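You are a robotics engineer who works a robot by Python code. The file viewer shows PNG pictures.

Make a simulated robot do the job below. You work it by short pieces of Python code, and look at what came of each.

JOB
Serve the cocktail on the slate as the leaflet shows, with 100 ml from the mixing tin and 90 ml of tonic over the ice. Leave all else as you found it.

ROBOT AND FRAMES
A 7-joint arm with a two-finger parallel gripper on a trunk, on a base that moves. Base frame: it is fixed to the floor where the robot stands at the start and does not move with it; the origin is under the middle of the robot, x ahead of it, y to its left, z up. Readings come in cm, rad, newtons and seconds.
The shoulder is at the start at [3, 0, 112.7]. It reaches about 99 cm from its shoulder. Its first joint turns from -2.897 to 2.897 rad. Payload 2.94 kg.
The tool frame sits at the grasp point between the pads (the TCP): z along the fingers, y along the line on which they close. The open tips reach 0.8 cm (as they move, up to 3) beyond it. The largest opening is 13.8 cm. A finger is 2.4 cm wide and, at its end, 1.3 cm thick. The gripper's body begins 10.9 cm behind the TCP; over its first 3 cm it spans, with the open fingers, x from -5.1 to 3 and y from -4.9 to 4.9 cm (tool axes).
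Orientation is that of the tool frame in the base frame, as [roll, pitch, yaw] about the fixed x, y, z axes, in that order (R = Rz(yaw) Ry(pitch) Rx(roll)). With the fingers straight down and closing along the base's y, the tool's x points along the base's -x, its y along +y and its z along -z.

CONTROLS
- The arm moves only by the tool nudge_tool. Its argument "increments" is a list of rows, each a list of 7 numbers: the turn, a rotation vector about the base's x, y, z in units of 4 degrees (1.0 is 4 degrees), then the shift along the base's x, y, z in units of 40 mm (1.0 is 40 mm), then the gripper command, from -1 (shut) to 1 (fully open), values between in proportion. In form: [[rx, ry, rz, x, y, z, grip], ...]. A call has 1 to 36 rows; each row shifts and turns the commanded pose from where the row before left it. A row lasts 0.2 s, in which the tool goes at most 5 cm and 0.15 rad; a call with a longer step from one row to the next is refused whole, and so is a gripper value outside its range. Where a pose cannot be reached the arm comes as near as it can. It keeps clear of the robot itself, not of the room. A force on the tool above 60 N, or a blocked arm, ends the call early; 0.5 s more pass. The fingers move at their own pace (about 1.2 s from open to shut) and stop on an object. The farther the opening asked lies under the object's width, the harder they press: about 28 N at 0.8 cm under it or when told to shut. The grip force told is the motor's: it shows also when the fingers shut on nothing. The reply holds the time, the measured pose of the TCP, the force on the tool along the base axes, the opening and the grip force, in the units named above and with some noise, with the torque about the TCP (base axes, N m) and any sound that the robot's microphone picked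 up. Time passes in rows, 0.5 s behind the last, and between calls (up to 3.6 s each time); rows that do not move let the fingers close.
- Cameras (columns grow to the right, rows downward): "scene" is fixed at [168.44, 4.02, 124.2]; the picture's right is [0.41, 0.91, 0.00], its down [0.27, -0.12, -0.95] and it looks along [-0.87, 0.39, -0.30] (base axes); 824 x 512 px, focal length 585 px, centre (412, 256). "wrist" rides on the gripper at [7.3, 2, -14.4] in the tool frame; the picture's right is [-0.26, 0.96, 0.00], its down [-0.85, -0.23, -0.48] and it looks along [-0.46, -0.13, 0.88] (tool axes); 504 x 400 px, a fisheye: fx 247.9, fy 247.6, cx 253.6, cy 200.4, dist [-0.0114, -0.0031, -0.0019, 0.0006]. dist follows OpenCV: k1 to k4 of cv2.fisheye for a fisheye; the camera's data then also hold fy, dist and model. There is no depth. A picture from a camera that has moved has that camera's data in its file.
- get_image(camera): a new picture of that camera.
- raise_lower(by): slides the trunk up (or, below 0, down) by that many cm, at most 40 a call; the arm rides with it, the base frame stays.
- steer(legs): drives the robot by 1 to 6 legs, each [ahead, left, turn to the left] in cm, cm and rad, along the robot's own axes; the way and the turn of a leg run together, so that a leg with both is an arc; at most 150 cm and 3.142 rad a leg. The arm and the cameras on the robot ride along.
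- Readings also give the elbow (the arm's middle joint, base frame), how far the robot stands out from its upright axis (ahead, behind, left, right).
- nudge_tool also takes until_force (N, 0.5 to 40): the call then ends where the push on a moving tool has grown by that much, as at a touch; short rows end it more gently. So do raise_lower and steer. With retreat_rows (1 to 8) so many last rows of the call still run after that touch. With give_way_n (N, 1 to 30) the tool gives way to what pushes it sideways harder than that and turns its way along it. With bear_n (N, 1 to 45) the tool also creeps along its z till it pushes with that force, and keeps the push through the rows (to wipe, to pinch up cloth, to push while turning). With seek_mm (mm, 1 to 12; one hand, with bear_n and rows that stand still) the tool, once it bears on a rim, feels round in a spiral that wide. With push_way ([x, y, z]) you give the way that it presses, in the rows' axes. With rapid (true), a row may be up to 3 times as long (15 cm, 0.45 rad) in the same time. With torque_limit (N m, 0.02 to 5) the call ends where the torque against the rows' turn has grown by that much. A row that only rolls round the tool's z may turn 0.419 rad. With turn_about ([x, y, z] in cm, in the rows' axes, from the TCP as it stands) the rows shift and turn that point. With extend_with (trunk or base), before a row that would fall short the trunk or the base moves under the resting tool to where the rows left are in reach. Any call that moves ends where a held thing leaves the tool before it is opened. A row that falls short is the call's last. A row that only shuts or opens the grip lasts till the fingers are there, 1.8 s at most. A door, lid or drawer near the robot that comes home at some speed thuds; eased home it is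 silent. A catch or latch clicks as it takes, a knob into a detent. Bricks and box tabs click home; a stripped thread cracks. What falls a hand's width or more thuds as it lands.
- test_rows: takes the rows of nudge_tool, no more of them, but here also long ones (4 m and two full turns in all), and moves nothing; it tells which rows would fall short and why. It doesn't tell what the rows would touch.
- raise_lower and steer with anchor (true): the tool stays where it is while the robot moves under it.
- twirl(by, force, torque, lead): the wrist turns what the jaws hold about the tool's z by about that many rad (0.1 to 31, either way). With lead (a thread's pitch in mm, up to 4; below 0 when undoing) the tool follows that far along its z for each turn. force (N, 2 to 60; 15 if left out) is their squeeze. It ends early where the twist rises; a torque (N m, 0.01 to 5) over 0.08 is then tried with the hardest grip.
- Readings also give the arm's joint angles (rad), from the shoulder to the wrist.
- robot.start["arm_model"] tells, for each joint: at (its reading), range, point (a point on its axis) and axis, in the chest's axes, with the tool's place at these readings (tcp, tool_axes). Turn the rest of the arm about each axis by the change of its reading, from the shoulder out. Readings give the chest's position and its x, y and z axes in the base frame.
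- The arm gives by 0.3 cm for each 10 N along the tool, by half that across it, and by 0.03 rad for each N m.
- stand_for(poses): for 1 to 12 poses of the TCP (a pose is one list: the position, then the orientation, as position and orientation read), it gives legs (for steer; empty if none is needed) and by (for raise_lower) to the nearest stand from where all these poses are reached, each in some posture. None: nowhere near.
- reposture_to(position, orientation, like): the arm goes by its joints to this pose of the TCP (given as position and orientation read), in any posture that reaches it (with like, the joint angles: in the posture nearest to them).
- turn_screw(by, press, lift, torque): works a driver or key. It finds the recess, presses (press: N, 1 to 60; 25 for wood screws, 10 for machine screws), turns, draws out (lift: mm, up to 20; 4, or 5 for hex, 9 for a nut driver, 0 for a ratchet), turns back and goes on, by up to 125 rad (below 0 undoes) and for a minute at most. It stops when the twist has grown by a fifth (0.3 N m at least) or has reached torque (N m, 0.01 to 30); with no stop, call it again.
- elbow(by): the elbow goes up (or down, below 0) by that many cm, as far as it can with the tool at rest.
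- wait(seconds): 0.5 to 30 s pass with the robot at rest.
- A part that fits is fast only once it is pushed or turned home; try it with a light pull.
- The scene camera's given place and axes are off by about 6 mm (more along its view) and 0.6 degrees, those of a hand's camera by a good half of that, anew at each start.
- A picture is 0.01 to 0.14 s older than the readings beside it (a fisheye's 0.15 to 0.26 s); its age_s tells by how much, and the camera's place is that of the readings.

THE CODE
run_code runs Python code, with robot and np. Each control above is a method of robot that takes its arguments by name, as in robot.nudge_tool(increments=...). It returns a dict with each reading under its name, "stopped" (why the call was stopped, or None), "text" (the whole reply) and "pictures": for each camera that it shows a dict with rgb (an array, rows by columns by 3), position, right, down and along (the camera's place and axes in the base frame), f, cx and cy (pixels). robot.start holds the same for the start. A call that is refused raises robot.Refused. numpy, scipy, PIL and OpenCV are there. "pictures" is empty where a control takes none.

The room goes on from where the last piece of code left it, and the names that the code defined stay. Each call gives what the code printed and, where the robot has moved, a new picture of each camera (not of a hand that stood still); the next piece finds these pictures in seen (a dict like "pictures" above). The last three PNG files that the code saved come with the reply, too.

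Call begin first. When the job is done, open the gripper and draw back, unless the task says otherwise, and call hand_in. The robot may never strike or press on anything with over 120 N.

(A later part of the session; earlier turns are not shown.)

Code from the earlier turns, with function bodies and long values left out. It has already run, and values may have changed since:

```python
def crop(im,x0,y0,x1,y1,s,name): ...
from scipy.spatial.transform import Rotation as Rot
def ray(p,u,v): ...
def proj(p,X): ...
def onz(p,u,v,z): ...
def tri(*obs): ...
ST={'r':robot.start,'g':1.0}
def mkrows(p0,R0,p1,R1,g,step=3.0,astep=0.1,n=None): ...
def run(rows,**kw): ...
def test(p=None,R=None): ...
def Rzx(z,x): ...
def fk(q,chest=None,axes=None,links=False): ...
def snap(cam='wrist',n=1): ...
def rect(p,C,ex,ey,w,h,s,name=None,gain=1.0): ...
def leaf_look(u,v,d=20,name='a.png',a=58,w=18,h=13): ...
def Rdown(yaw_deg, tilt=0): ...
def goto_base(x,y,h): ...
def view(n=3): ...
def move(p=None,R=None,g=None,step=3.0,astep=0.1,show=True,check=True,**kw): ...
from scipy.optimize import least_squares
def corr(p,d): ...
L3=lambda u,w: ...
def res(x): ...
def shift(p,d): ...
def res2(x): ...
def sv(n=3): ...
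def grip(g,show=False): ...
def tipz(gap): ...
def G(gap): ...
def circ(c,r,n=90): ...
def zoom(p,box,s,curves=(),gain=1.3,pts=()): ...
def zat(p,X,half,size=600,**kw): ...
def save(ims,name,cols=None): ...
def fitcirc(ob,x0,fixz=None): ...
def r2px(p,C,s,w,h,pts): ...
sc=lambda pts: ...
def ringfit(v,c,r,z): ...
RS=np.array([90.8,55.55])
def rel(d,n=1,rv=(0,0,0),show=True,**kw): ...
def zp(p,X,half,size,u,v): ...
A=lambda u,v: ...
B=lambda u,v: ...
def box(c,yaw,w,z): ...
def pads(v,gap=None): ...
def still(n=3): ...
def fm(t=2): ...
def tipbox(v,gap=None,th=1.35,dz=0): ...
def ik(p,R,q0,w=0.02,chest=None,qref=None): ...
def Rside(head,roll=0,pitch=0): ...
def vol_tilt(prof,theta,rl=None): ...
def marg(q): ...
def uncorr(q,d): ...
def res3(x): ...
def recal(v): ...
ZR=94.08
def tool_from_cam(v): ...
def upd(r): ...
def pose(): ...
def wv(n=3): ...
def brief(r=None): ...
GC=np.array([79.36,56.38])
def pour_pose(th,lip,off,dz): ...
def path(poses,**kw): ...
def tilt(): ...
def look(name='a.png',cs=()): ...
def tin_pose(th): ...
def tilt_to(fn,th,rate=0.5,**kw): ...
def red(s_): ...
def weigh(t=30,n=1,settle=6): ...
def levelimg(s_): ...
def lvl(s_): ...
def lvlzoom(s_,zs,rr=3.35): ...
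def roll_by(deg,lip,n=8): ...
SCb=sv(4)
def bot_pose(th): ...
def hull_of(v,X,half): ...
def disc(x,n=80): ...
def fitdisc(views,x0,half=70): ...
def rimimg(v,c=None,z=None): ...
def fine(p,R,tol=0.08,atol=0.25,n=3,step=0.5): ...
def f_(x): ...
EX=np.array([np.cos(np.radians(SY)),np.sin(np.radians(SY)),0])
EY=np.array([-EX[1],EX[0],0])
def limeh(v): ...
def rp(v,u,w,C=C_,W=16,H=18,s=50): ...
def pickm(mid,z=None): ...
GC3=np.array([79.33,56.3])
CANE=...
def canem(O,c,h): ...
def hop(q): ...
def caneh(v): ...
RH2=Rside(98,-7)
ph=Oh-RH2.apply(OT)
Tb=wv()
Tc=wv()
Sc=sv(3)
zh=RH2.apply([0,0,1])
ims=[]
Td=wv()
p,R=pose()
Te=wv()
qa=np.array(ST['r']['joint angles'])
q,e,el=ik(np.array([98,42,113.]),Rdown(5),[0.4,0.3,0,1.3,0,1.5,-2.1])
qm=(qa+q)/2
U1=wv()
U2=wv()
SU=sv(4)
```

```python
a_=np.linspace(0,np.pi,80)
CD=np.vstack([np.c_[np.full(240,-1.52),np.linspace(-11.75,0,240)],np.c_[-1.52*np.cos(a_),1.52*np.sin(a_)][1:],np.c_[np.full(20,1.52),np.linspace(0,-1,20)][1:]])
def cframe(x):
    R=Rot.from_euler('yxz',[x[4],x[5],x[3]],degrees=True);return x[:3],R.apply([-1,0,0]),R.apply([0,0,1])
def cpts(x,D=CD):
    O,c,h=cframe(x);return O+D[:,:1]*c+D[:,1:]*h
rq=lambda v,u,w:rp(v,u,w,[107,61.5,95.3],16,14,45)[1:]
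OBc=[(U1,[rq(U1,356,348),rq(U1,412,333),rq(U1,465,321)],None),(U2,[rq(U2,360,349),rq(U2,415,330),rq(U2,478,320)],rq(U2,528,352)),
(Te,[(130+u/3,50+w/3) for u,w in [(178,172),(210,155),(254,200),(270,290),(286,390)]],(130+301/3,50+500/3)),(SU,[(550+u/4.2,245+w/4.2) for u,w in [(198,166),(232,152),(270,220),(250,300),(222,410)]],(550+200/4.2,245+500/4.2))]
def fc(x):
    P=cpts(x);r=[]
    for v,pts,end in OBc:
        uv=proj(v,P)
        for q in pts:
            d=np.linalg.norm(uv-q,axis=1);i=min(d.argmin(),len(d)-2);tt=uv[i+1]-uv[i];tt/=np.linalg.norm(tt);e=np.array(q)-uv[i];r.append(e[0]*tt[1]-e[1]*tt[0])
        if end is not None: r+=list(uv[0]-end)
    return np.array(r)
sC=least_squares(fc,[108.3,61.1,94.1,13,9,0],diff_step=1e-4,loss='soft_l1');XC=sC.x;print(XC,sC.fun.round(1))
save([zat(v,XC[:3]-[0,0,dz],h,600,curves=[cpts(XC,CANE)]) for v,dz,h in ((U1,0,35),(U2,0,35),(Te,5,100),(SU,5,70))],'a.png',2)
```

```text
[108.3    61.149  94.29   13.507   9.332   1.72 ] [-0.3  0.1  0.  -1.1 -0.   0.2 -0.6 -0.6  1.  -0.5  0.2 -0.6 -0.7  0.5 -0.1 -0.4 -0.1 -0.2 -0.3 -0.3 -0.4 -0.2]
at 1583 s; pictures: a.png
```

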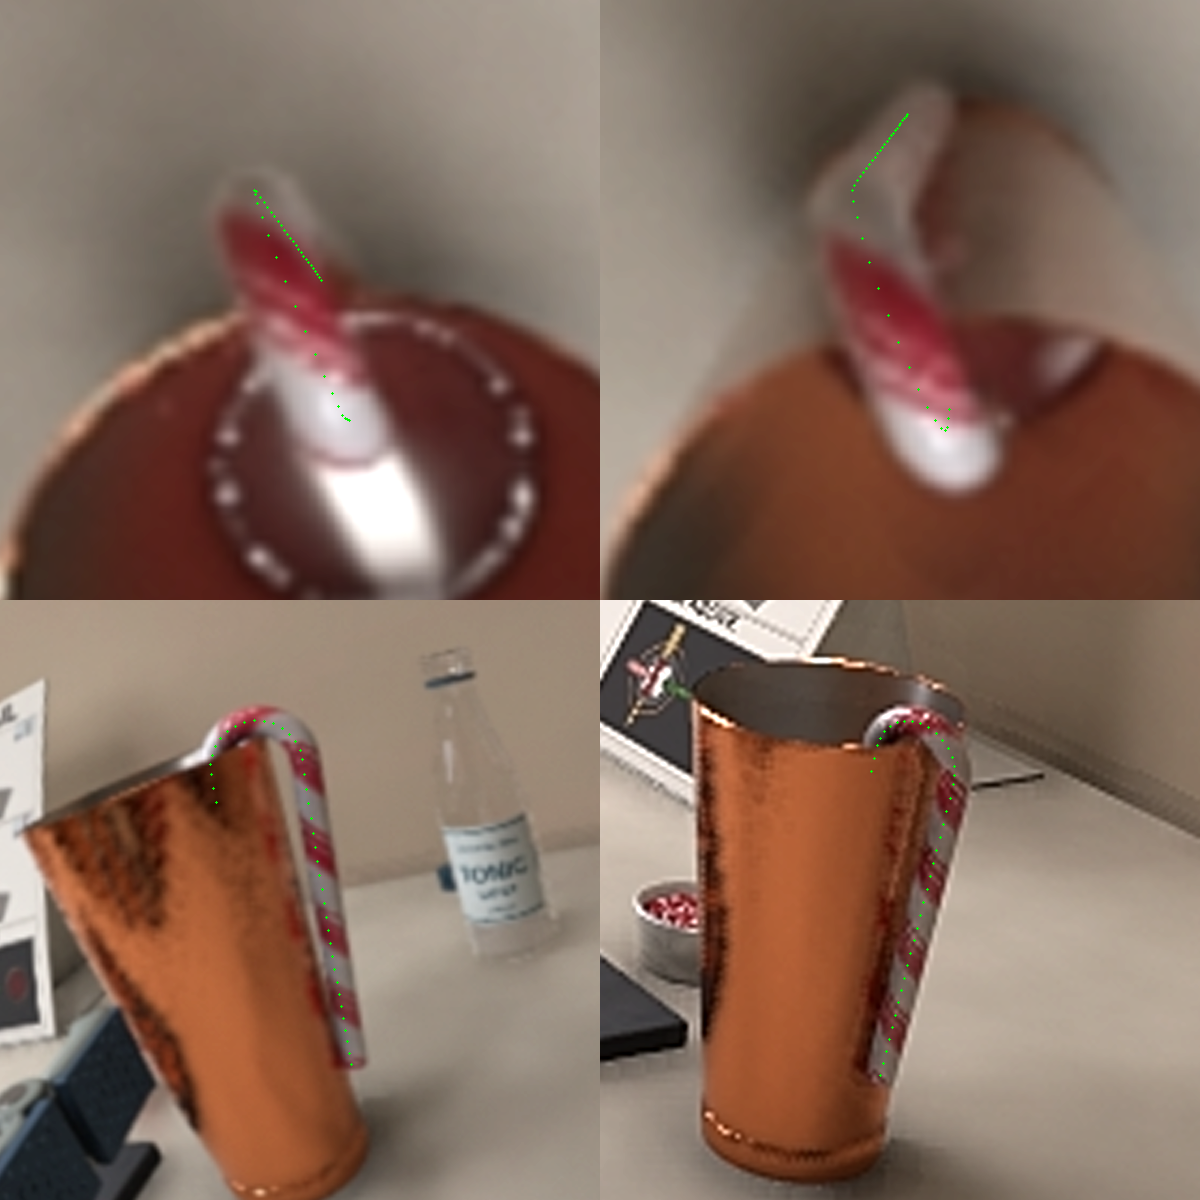

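```python
RG=Rdown(13.5);eg=RG.apply([1,0,0]);PG=XC[:3]+eg*1.9;PG[2]=95.75
move(PG+[0,0,6],RG,g=G(3.2),step=1,show=False);fine(PG+[0,0,4.2],RG,0.12)
Ua=wv()
r=move(PG,RG,step=0.3,until_force=2.5);fm(2);print(pose()[0]-PG)
Ub=wv();SUb=sv(4)
save([zat(Ua,XC[:3],45,600,curves=[cpts(XC,CANE)]),zat(Ub,XC[:3],50,600,curves=[cpts(XC,CANE)]+pads(Ub)),zat(SUb,XC[:3],40,600,curves=pads(Ub))],'a.png')
```

```text
err [-0.028  0.125 -0.025] [ 0.085 -0.217  0.054]
t 1590.1 pos [110.13  61.52  95.85] F [-0.5, 0.0, -0.4] T [-0.01, 0.04, 0.01] gap 3.19 gf 0.0 stopped None q [0.435, 0.777, 0.07, 1.264, -0.051, 1.107, -2.218]
mean F [0.1, 0.15, 0.0] gap 3.19 gf 0.0 pos [109.95, 61.53, 95.86]
[-0.026 -0.069  0.125]
at 1593 s; pictures: scene, wrist, a.png
```

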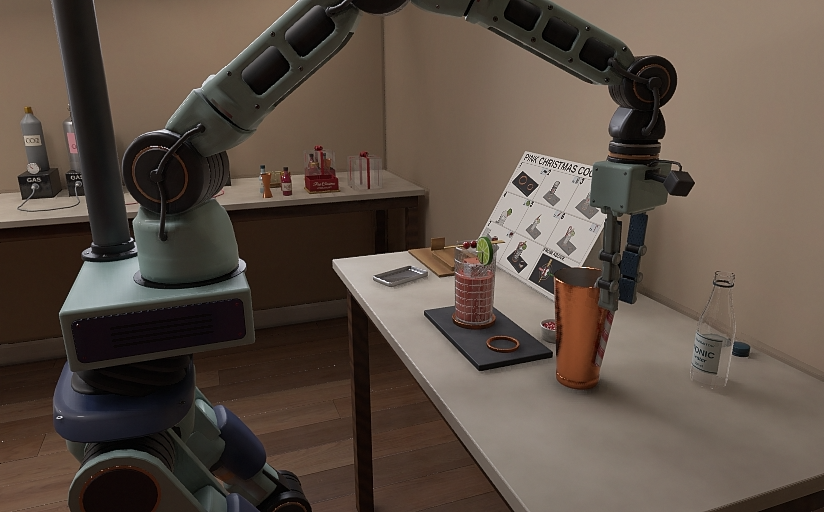

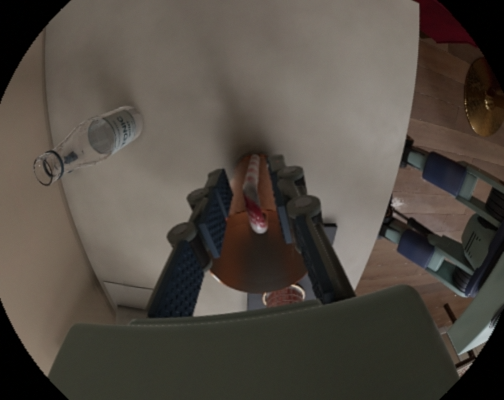

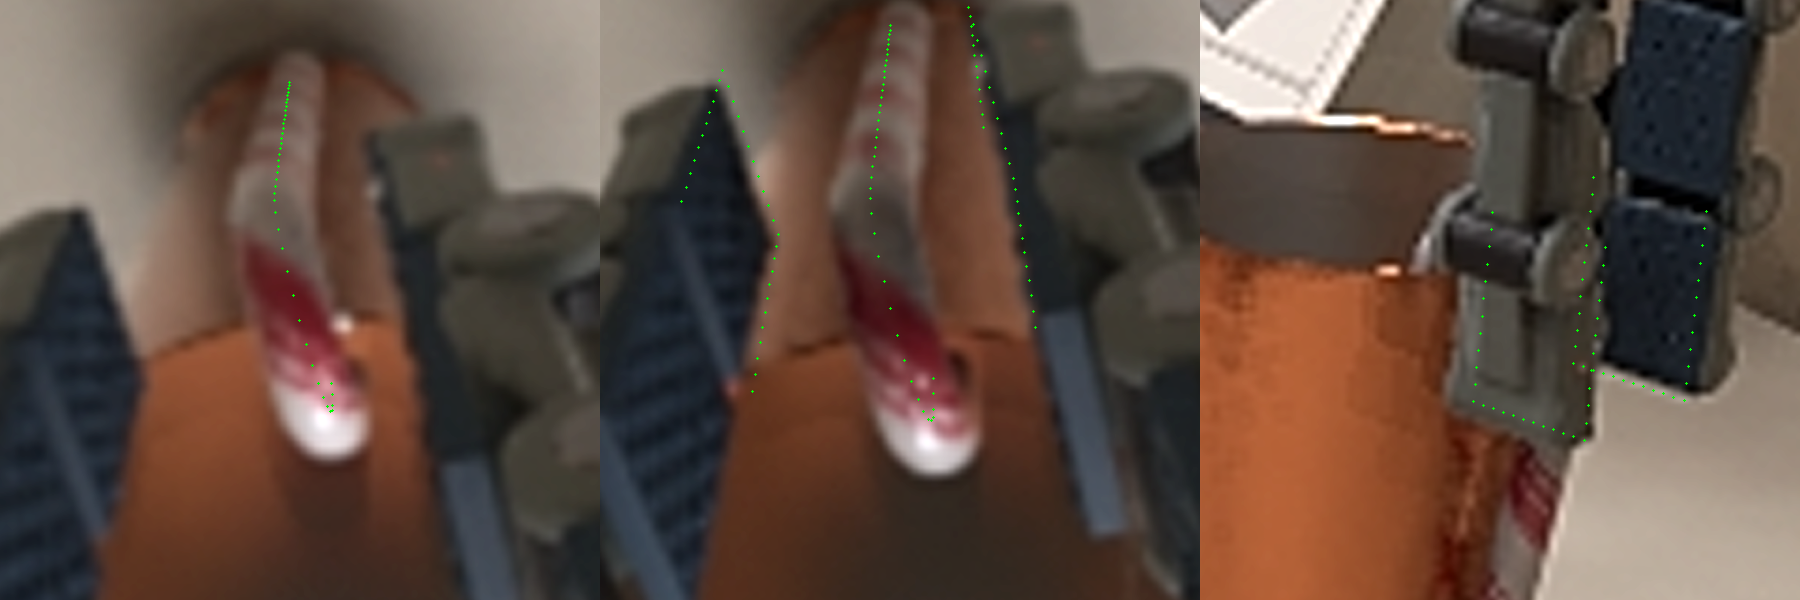

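```python
grip(G(1.7));r=grip(G(0.15));print(r['finger_gap'],r['gripper_force']);fm(2)
r=still(4);print(r['finger_gap'],r['gripper_force'])
Uc=wv();PG0,RG0=pose()
OT2=RG0.inv().apply(XC[:3]-PG0);OT2[1]=0;print(OT2)
w=-np.cross([0,0,1],eg)
RG1=Rot.from_rotvec(w*np.radians(6))*RG0
move(XC[:3]+[0,0,0.7]-RG1.apply(OT2),RG1,step=0.15,astep=0.015,show=False);fm(2)
Ud=wv(2)
rel(eg*0.1+[0,0,2.3],8,show=False);fm(1)
rel(eg*4+[0,0,1.5],8,show=False)
Ue=wv();SUe=sv(4)
save([zoom(v,(205,135,305,245),5) for v in (Uc,Ud,Ue)],'a.png')
def caneh2(v,lean=9.33):
    l=np.radians(lean);return v['tR'].apply(canem(OT2,np.array([-np.cos(l),0,-np.sin(l)]),np.array([np.sin(l),0,-np.cos(l)])))+v['tp']
save([zoom(SUe,(560,200,700,390),4.5,[caneh2(Ue)]),zoom(Ue,(205,135,305,245),7,[caneh2(Ue)])],'b.png')
```

```text
1.01 28.1
mean F [0.37, 0.14, 0.82] gap 1.01 gf 27.9 pos [109.86, 61.61, 95.94]
1.01 27.3
[-1.826  0.     1.46 ]
mean F [0.02, -0.05, -0.24] gap 1.01 gf 27.7 pos [109.65, 61.6, 96.65]
mean F [-0.1, 0.01, 0.2] gap 1.01 gf 27.5 pos [109.76, 61.61, 98.99]
at 1607 s; pictures: scene, wrist, a.png, b.png
```

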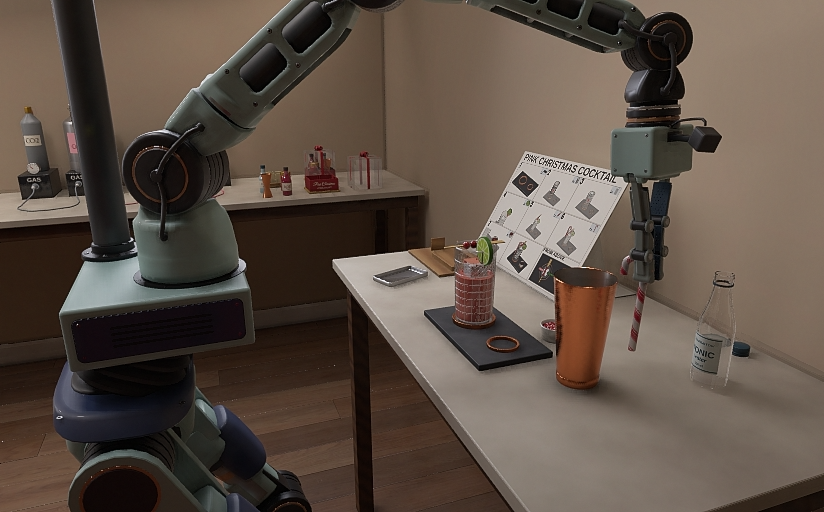

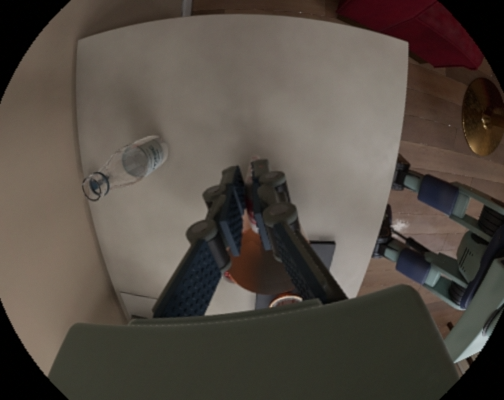

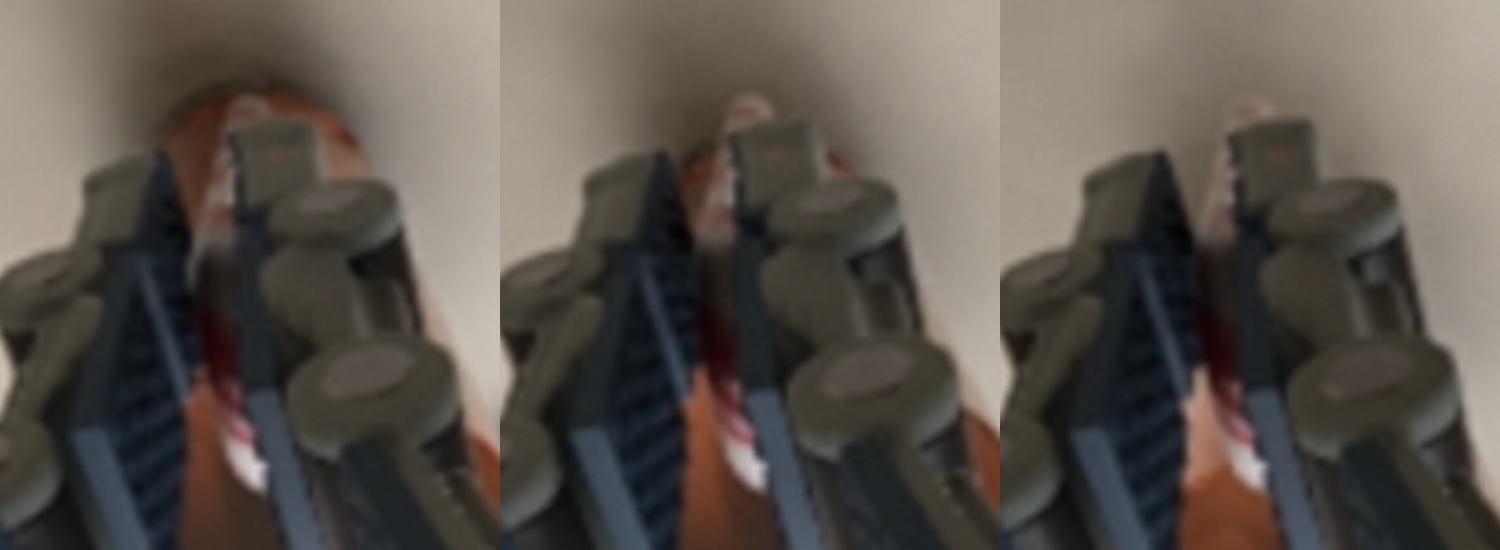

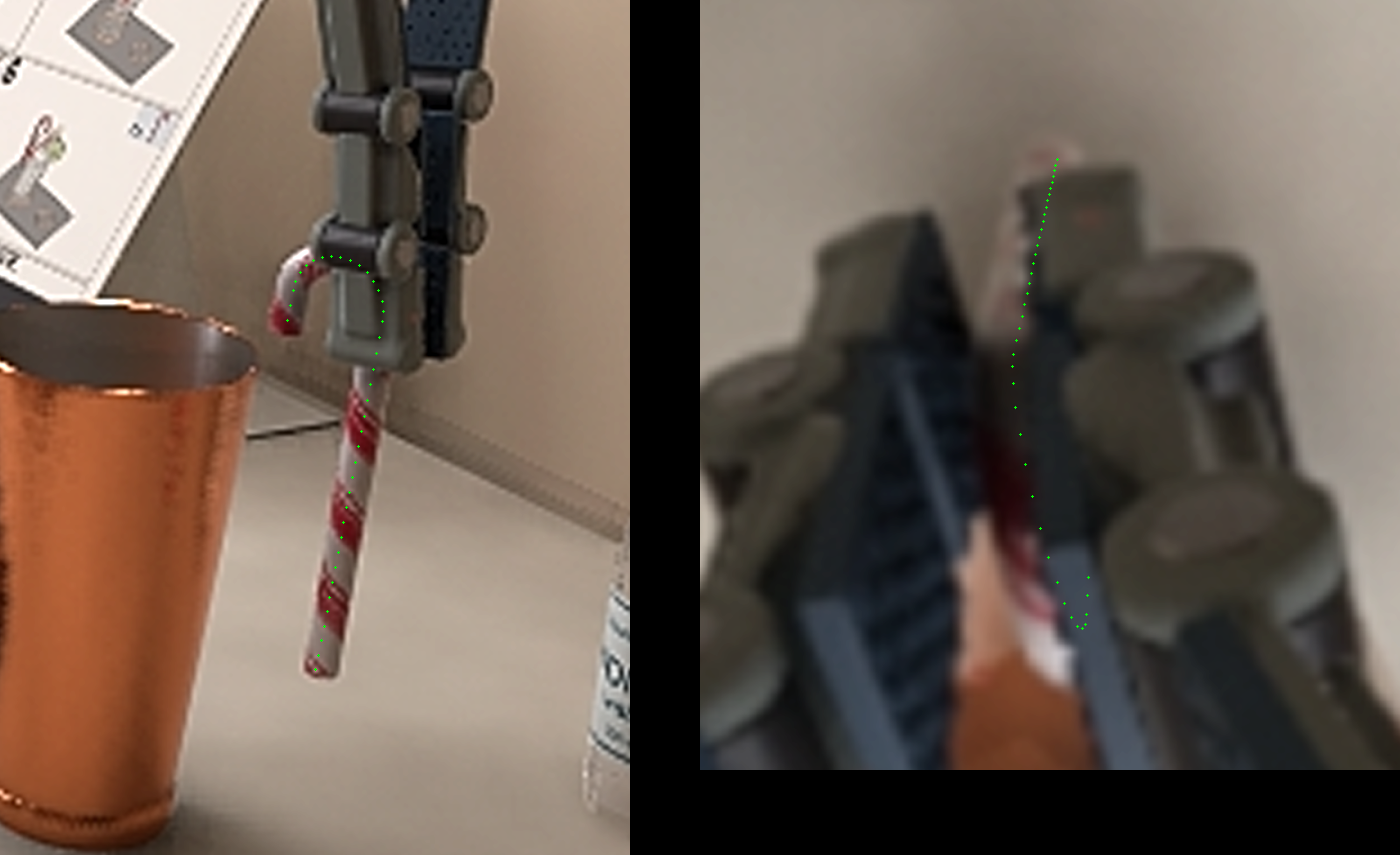

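```python
def Rc(yaw,pitch=6.8):
    R=Rdown(yaw);return Rot.from_rotvec(-np.cross([0,0,1],R.apply([1,0,0]))*np.radians(pitch))*R
p,R=pose();move([p[0],p[1]-1,114],Rc(5),step=1.5,show=False)
move([96,58,114],Rc(-50),step=2,show=False)
move([80,62,114],Rc(-94),step=2,show=False);X1=wv()
move([69,58,114],Rc(-184.15),step=2,show=False)
move([68.5,57.2,100],Rc(-184.15),step=1.2,show=True);X2=wv();SX=sv(4)
print(ringfit(X1,RS,2.63,79.4))
save([rimimg(X1,GC3),rimimg(X2,GC3),zoom(SX,(410,200,520,335),4.5,[caneh2(X2)])],'a.png')
```

```text
t 1621.2 pos [ 68.29  57.28 100.08] F [0.1, -0.4, -0.5] T [-0.03, -0.01, -0.04] gap 1.01 gf 28.1 stopped None q [-0.618, 0.518, -0.429, 1.642, 0.382, 1.023, 1.628]
[90.712 55.654  2.644]
at 1622 s; pictures: scene, wrist, a.png
```

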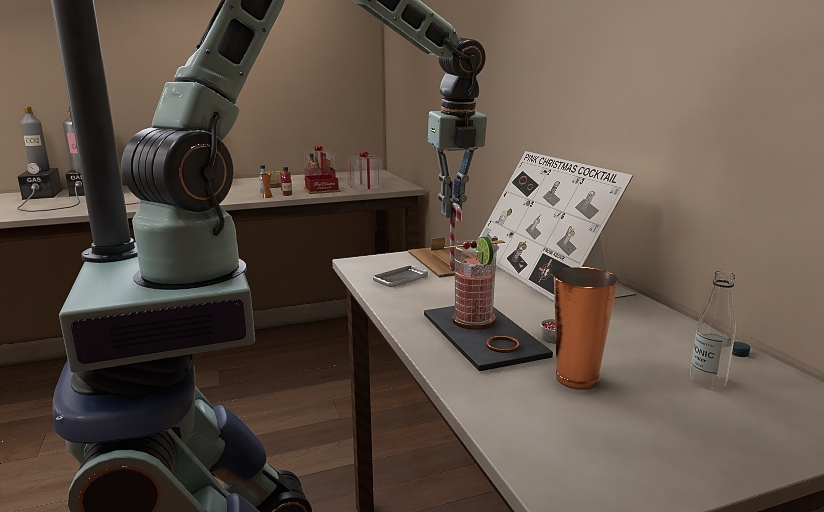

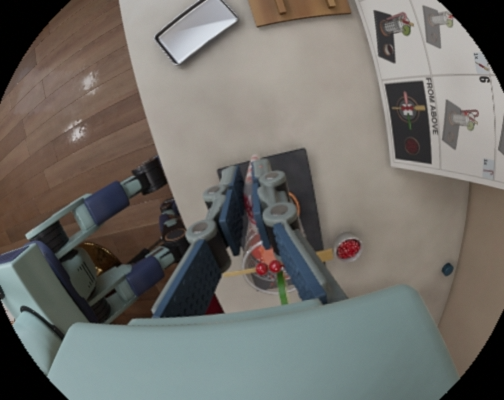

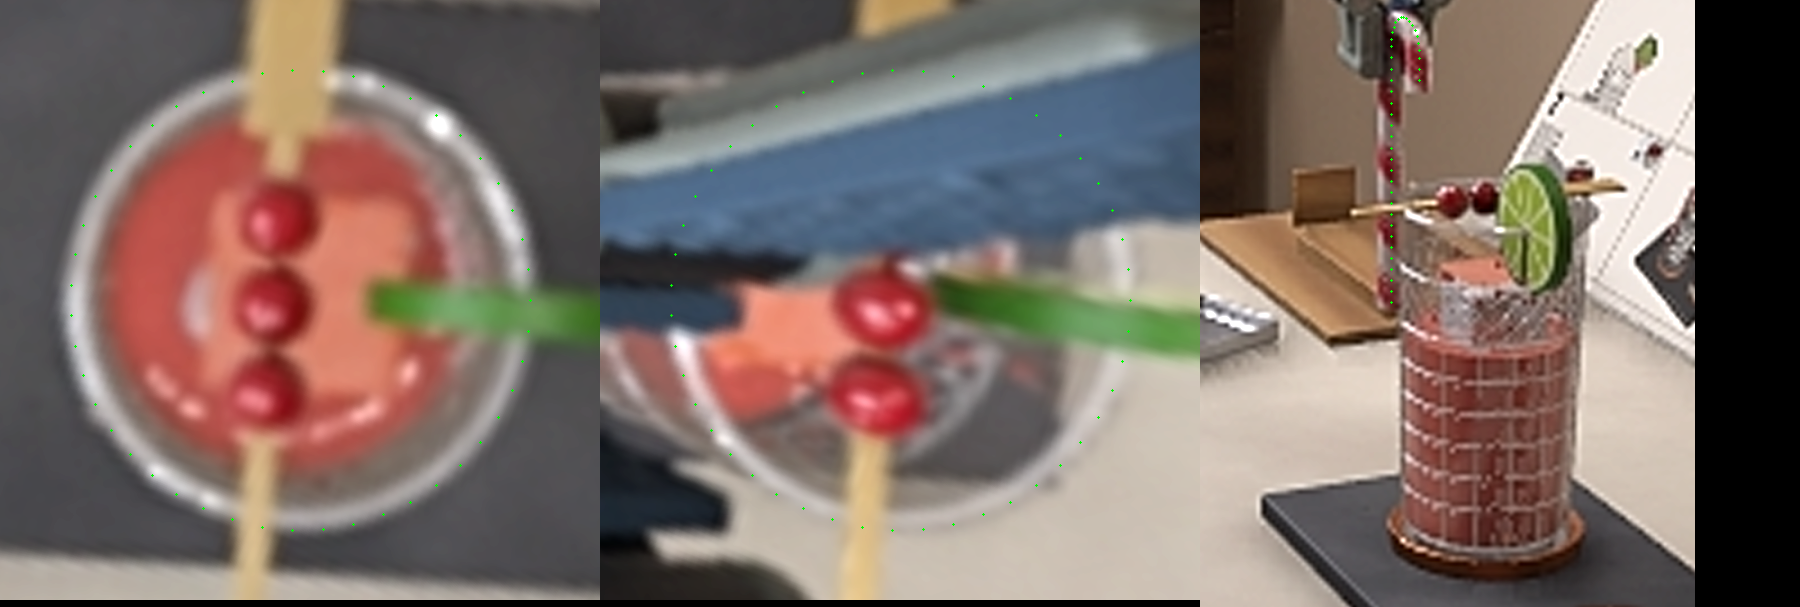

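```python
GC4=np.array([79.35,56.35]);RX=Rc(-184.15)
Ox=np.array([*GC4,93.35])-EX*3.72;px=Ox-RX.apply(OT2);print(px)
move(px+[0,0,3.2]-EX*1.0,RX,step=0.8,show=False);move(px+[0,0,2.8],RX,step=0.4,show=False);fine(px+[0,0,2.5],RX,0.1)
Xa=wv();Sa=sv(4)
r=move(px+[0,0,0.55],RX,step=0.2,until_force=2.5);fm(3);print(pose()[0]-px)
Xb=wv();Sb=sv(4)
save([zoom(Xa,(190,140,320,290),4.5),zoom(Xb,(190,140,320,290),4.5),zoom(Sa,(435,205,510,290),7.8),zoom(Sb,(435,205,510,290),7.8)],'a.png',2)
```

```text
[74.003 56.738 95.016]
err [-0.032  0.053 -0.035] [-0.162 -0.052 -0.056]
t 1627.8 pos [73.97 56.7  95.62] F [0.4, -0.2, -0.4] T [0.01, 0.0, 0.0] gap 1.01 gf 27.8 stopped None q [-0.513, 0.545, -0.421, 1.744, 0.419, 0.92, 1.485]
mean F [-0.12, -0.01, -0.12] gap 1.01 gf 28.2 pos [73.87, 56.67, 95.66]
[-0.019 -0.047  0.623]
at 1631 s; pictures: scene, wrist, a.png
```

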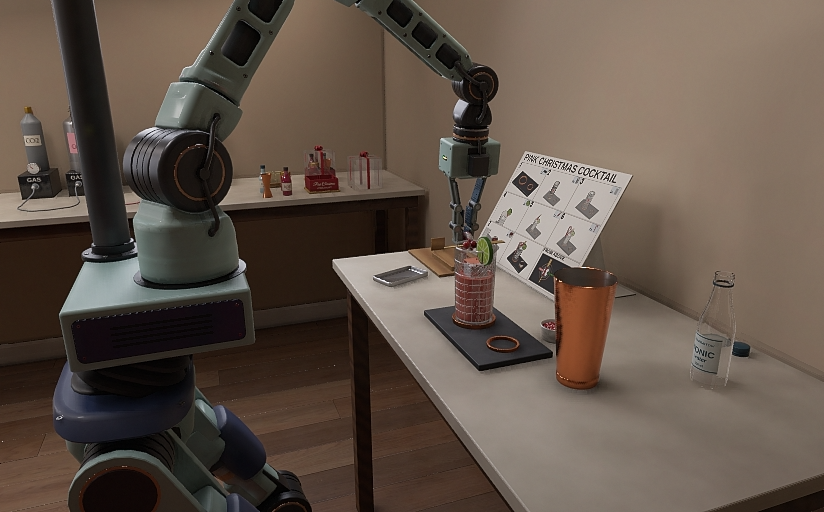

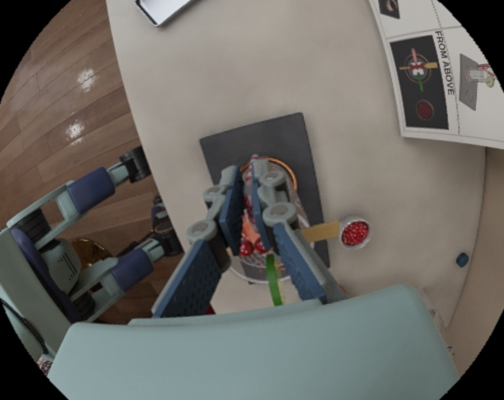

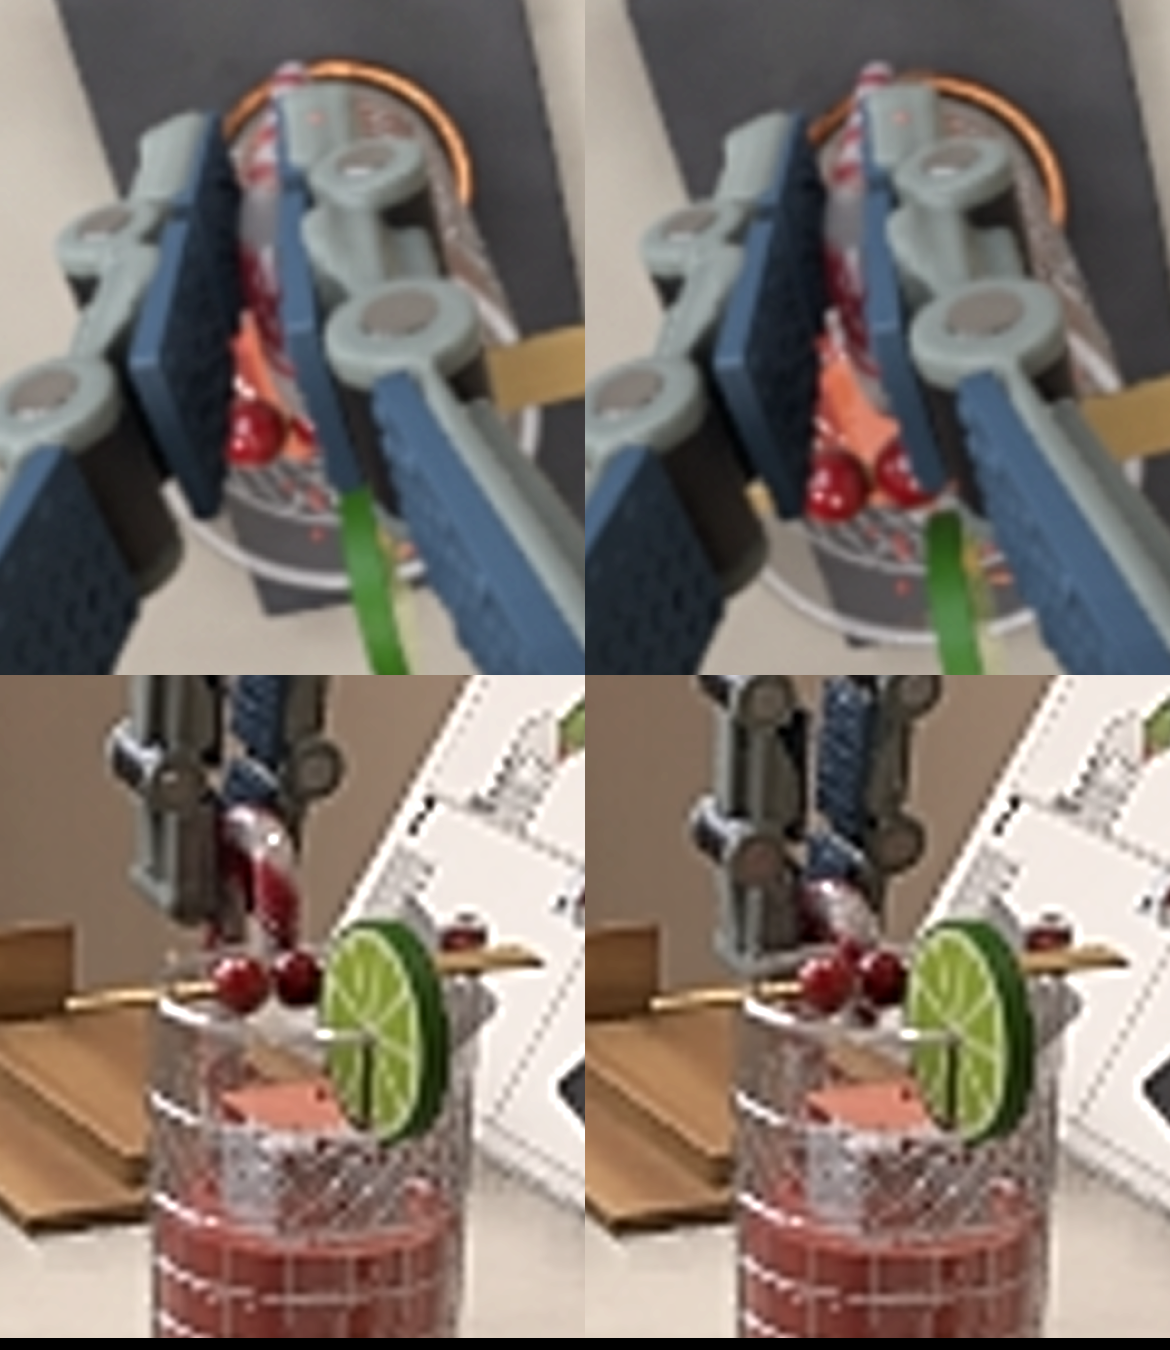

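```python
rel([0,0,-0.3],3,show=False);f=fm(2);print(pose()[0]-px)
for i in range(7):
    if f[2]>0.2 or np.linalg.norm(f)>0.8: break
    rel([0,0,-0.11],2,show=False);f=fm(2.5);print(pose()[0]-px)
if f[2]>0.8: rel([0,0,0.07],1,show=False);f=fm(2)
Sa=sv(3)
assert pose()[0][2]-px[2]<0.3
grip(G(1.6));fm(1.5);grip(G(2.8));fm(1)
Sb=sv(3);Xb=wv()
save([zoom(Sa,(435,205,510,290),7.5),zoom(Sb,(435,205,510,290),7.5),zoom(Xb,(190,140,320,290),4.3)],'a.png')
```

```text
mean F [-0.03, -0.09, -0.06] gap 1.01 gf 27.4 pos [73.84, 56.54, 95.36]
[-0.107  0.07   0.286]
mean F [-0.02, -0.02, -0.16] gap 1.01 gf 27.7 pos [74.07, 56.49, 95.22]
[0.059 0.017 0.088]
mean F [0.06, 0.04, -0.19] gap 1.01 gf 27.5 pos [73.82, 56.57, 95.11]
[ 0.079 -0.046  0.133]
mean F [0.07, 0.1, -0.08] gap 1.01 gf 27.7 pos [73.93, 56.56, 94.99]
[ 0.156 -0.004  0.019]
mean F [0.02, 0.07, -0.04] gap 1.01 gf 27.8 pos [73.93, 56.56, 94.98]
[ 0.156 -0.004  0.019]
mean F [-0.28, -0.3, 4.32] gap 1.01 gf 28.1 pos [73.93, 56.57, 94.95]
[ 0.15   0.004 -0.015]
mean F [-0.25, 0.12, 2.48] gap 1.01 gf 28.0 pos [73.93, 56.57, 94.95]
mean F [-0.01, -0.03, -0.29] gap 1.62 gf 0.0 pos [73.96, 56.57, 94.85]
mean F [-0.16, -0.04, -0.15] gap 2.81 gf 0.0 pos [73.96, 56.57, 94.85]
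at 1657 s; pictures: scene, wrist, a.png
```

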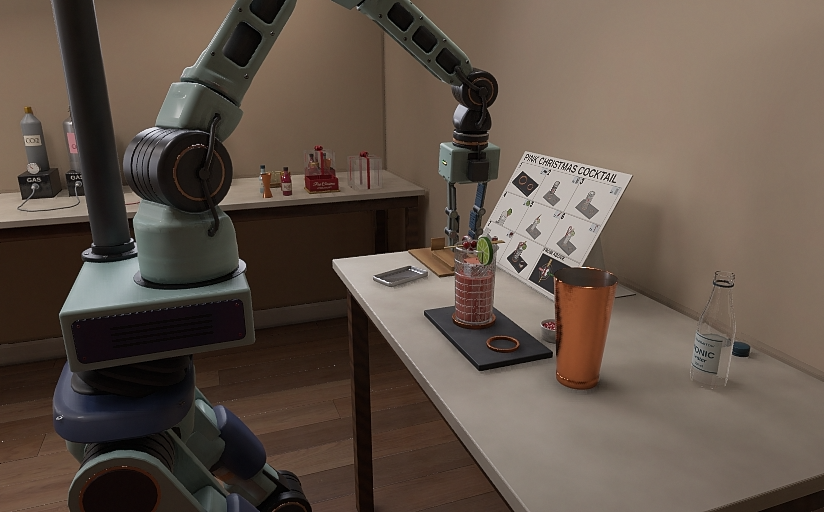

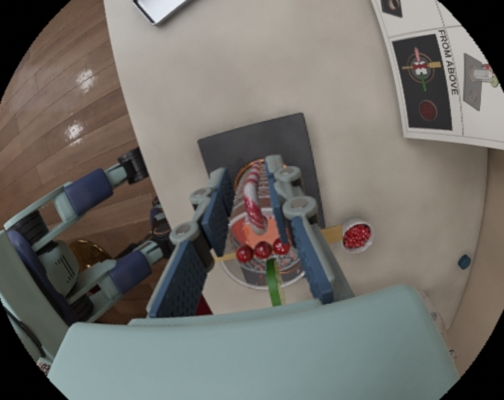

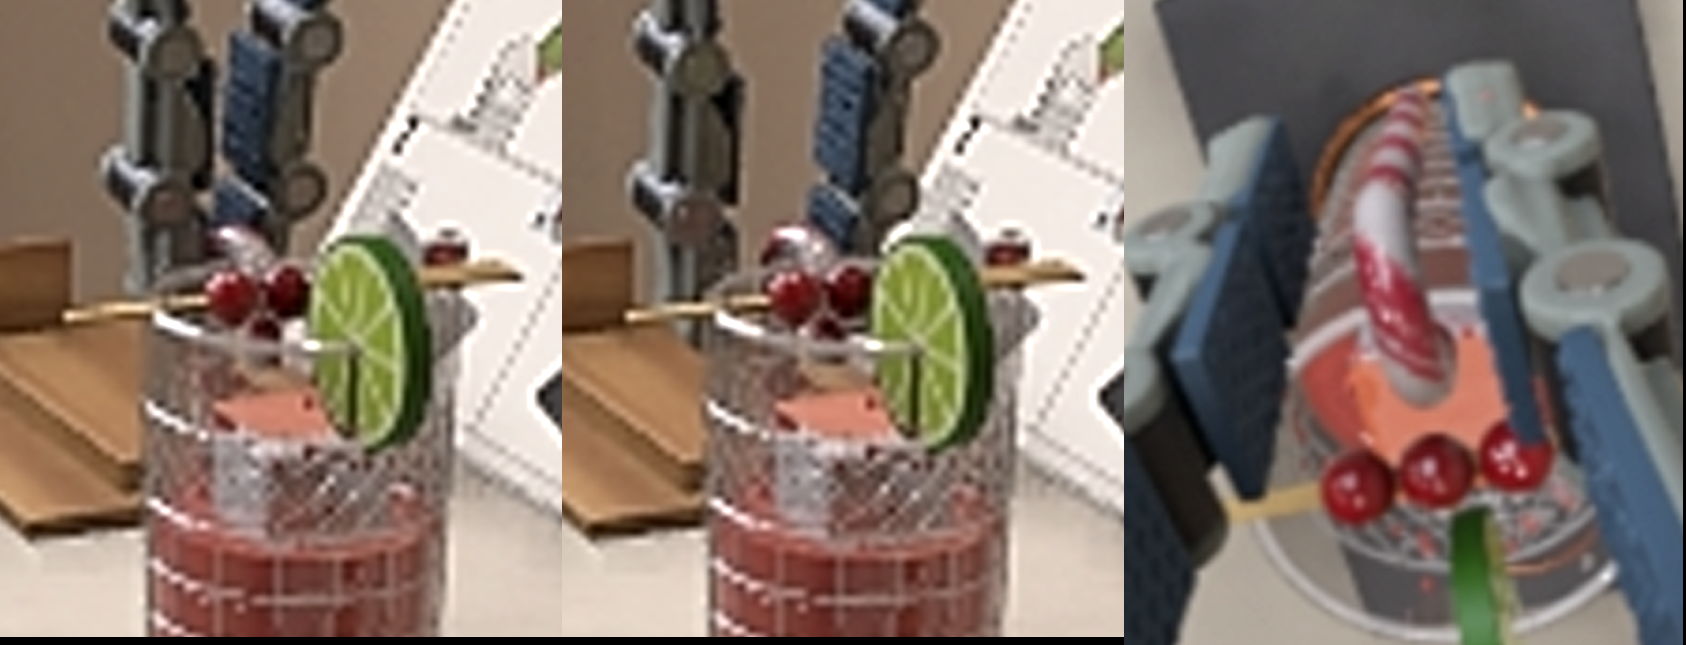

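```python
rel(-EX*0.6+[0,0,0.6],4,show=False);rel(-EX*0.8+[0,0,5.5],8,show=False)
move([76,58,108],Rdown(-140),g=1,show=False)
move([81,63,104],Rdown(-94.15),show=False);Y1=wv()
move([91,71,101],Rdown(-94.15),show=False);Y2=wv()
move([91,60,102],Rdown(-70),show=False);Y3=wv()
move([91,59,102],Rdown(-40,20),show=False);Y4=wv();SY_=sv(5)
for v in (Y1,Y2,Y3,Y4): print(ringfit(v,RS,2.63,79.5))
o=rect(Y1,[*GC4,ZR],EX,EY,16,16,48,gain=1.3)
save([o,zat(SY_,[*GC,88],55,768)],'a.png')
DC=[90.3,67,80.6]
save([rect(v,DC,[1,0,0],[0,1,0],8,8,60,gain=1.3) for v in (Y1,Y2,Y3,Y4)]+[zat(SY_,DC,20,480),zat(recal(SCb),DC,20,480)],'b.png',3)
```

```text
[90.743 55.547  2.641]
[90.584 55.462  2.631]
[90.547 55.599  2.635]
[90.705 55.388  2.642]
at 1671 s; pictures: scene, wrist, a.png, b.png
```

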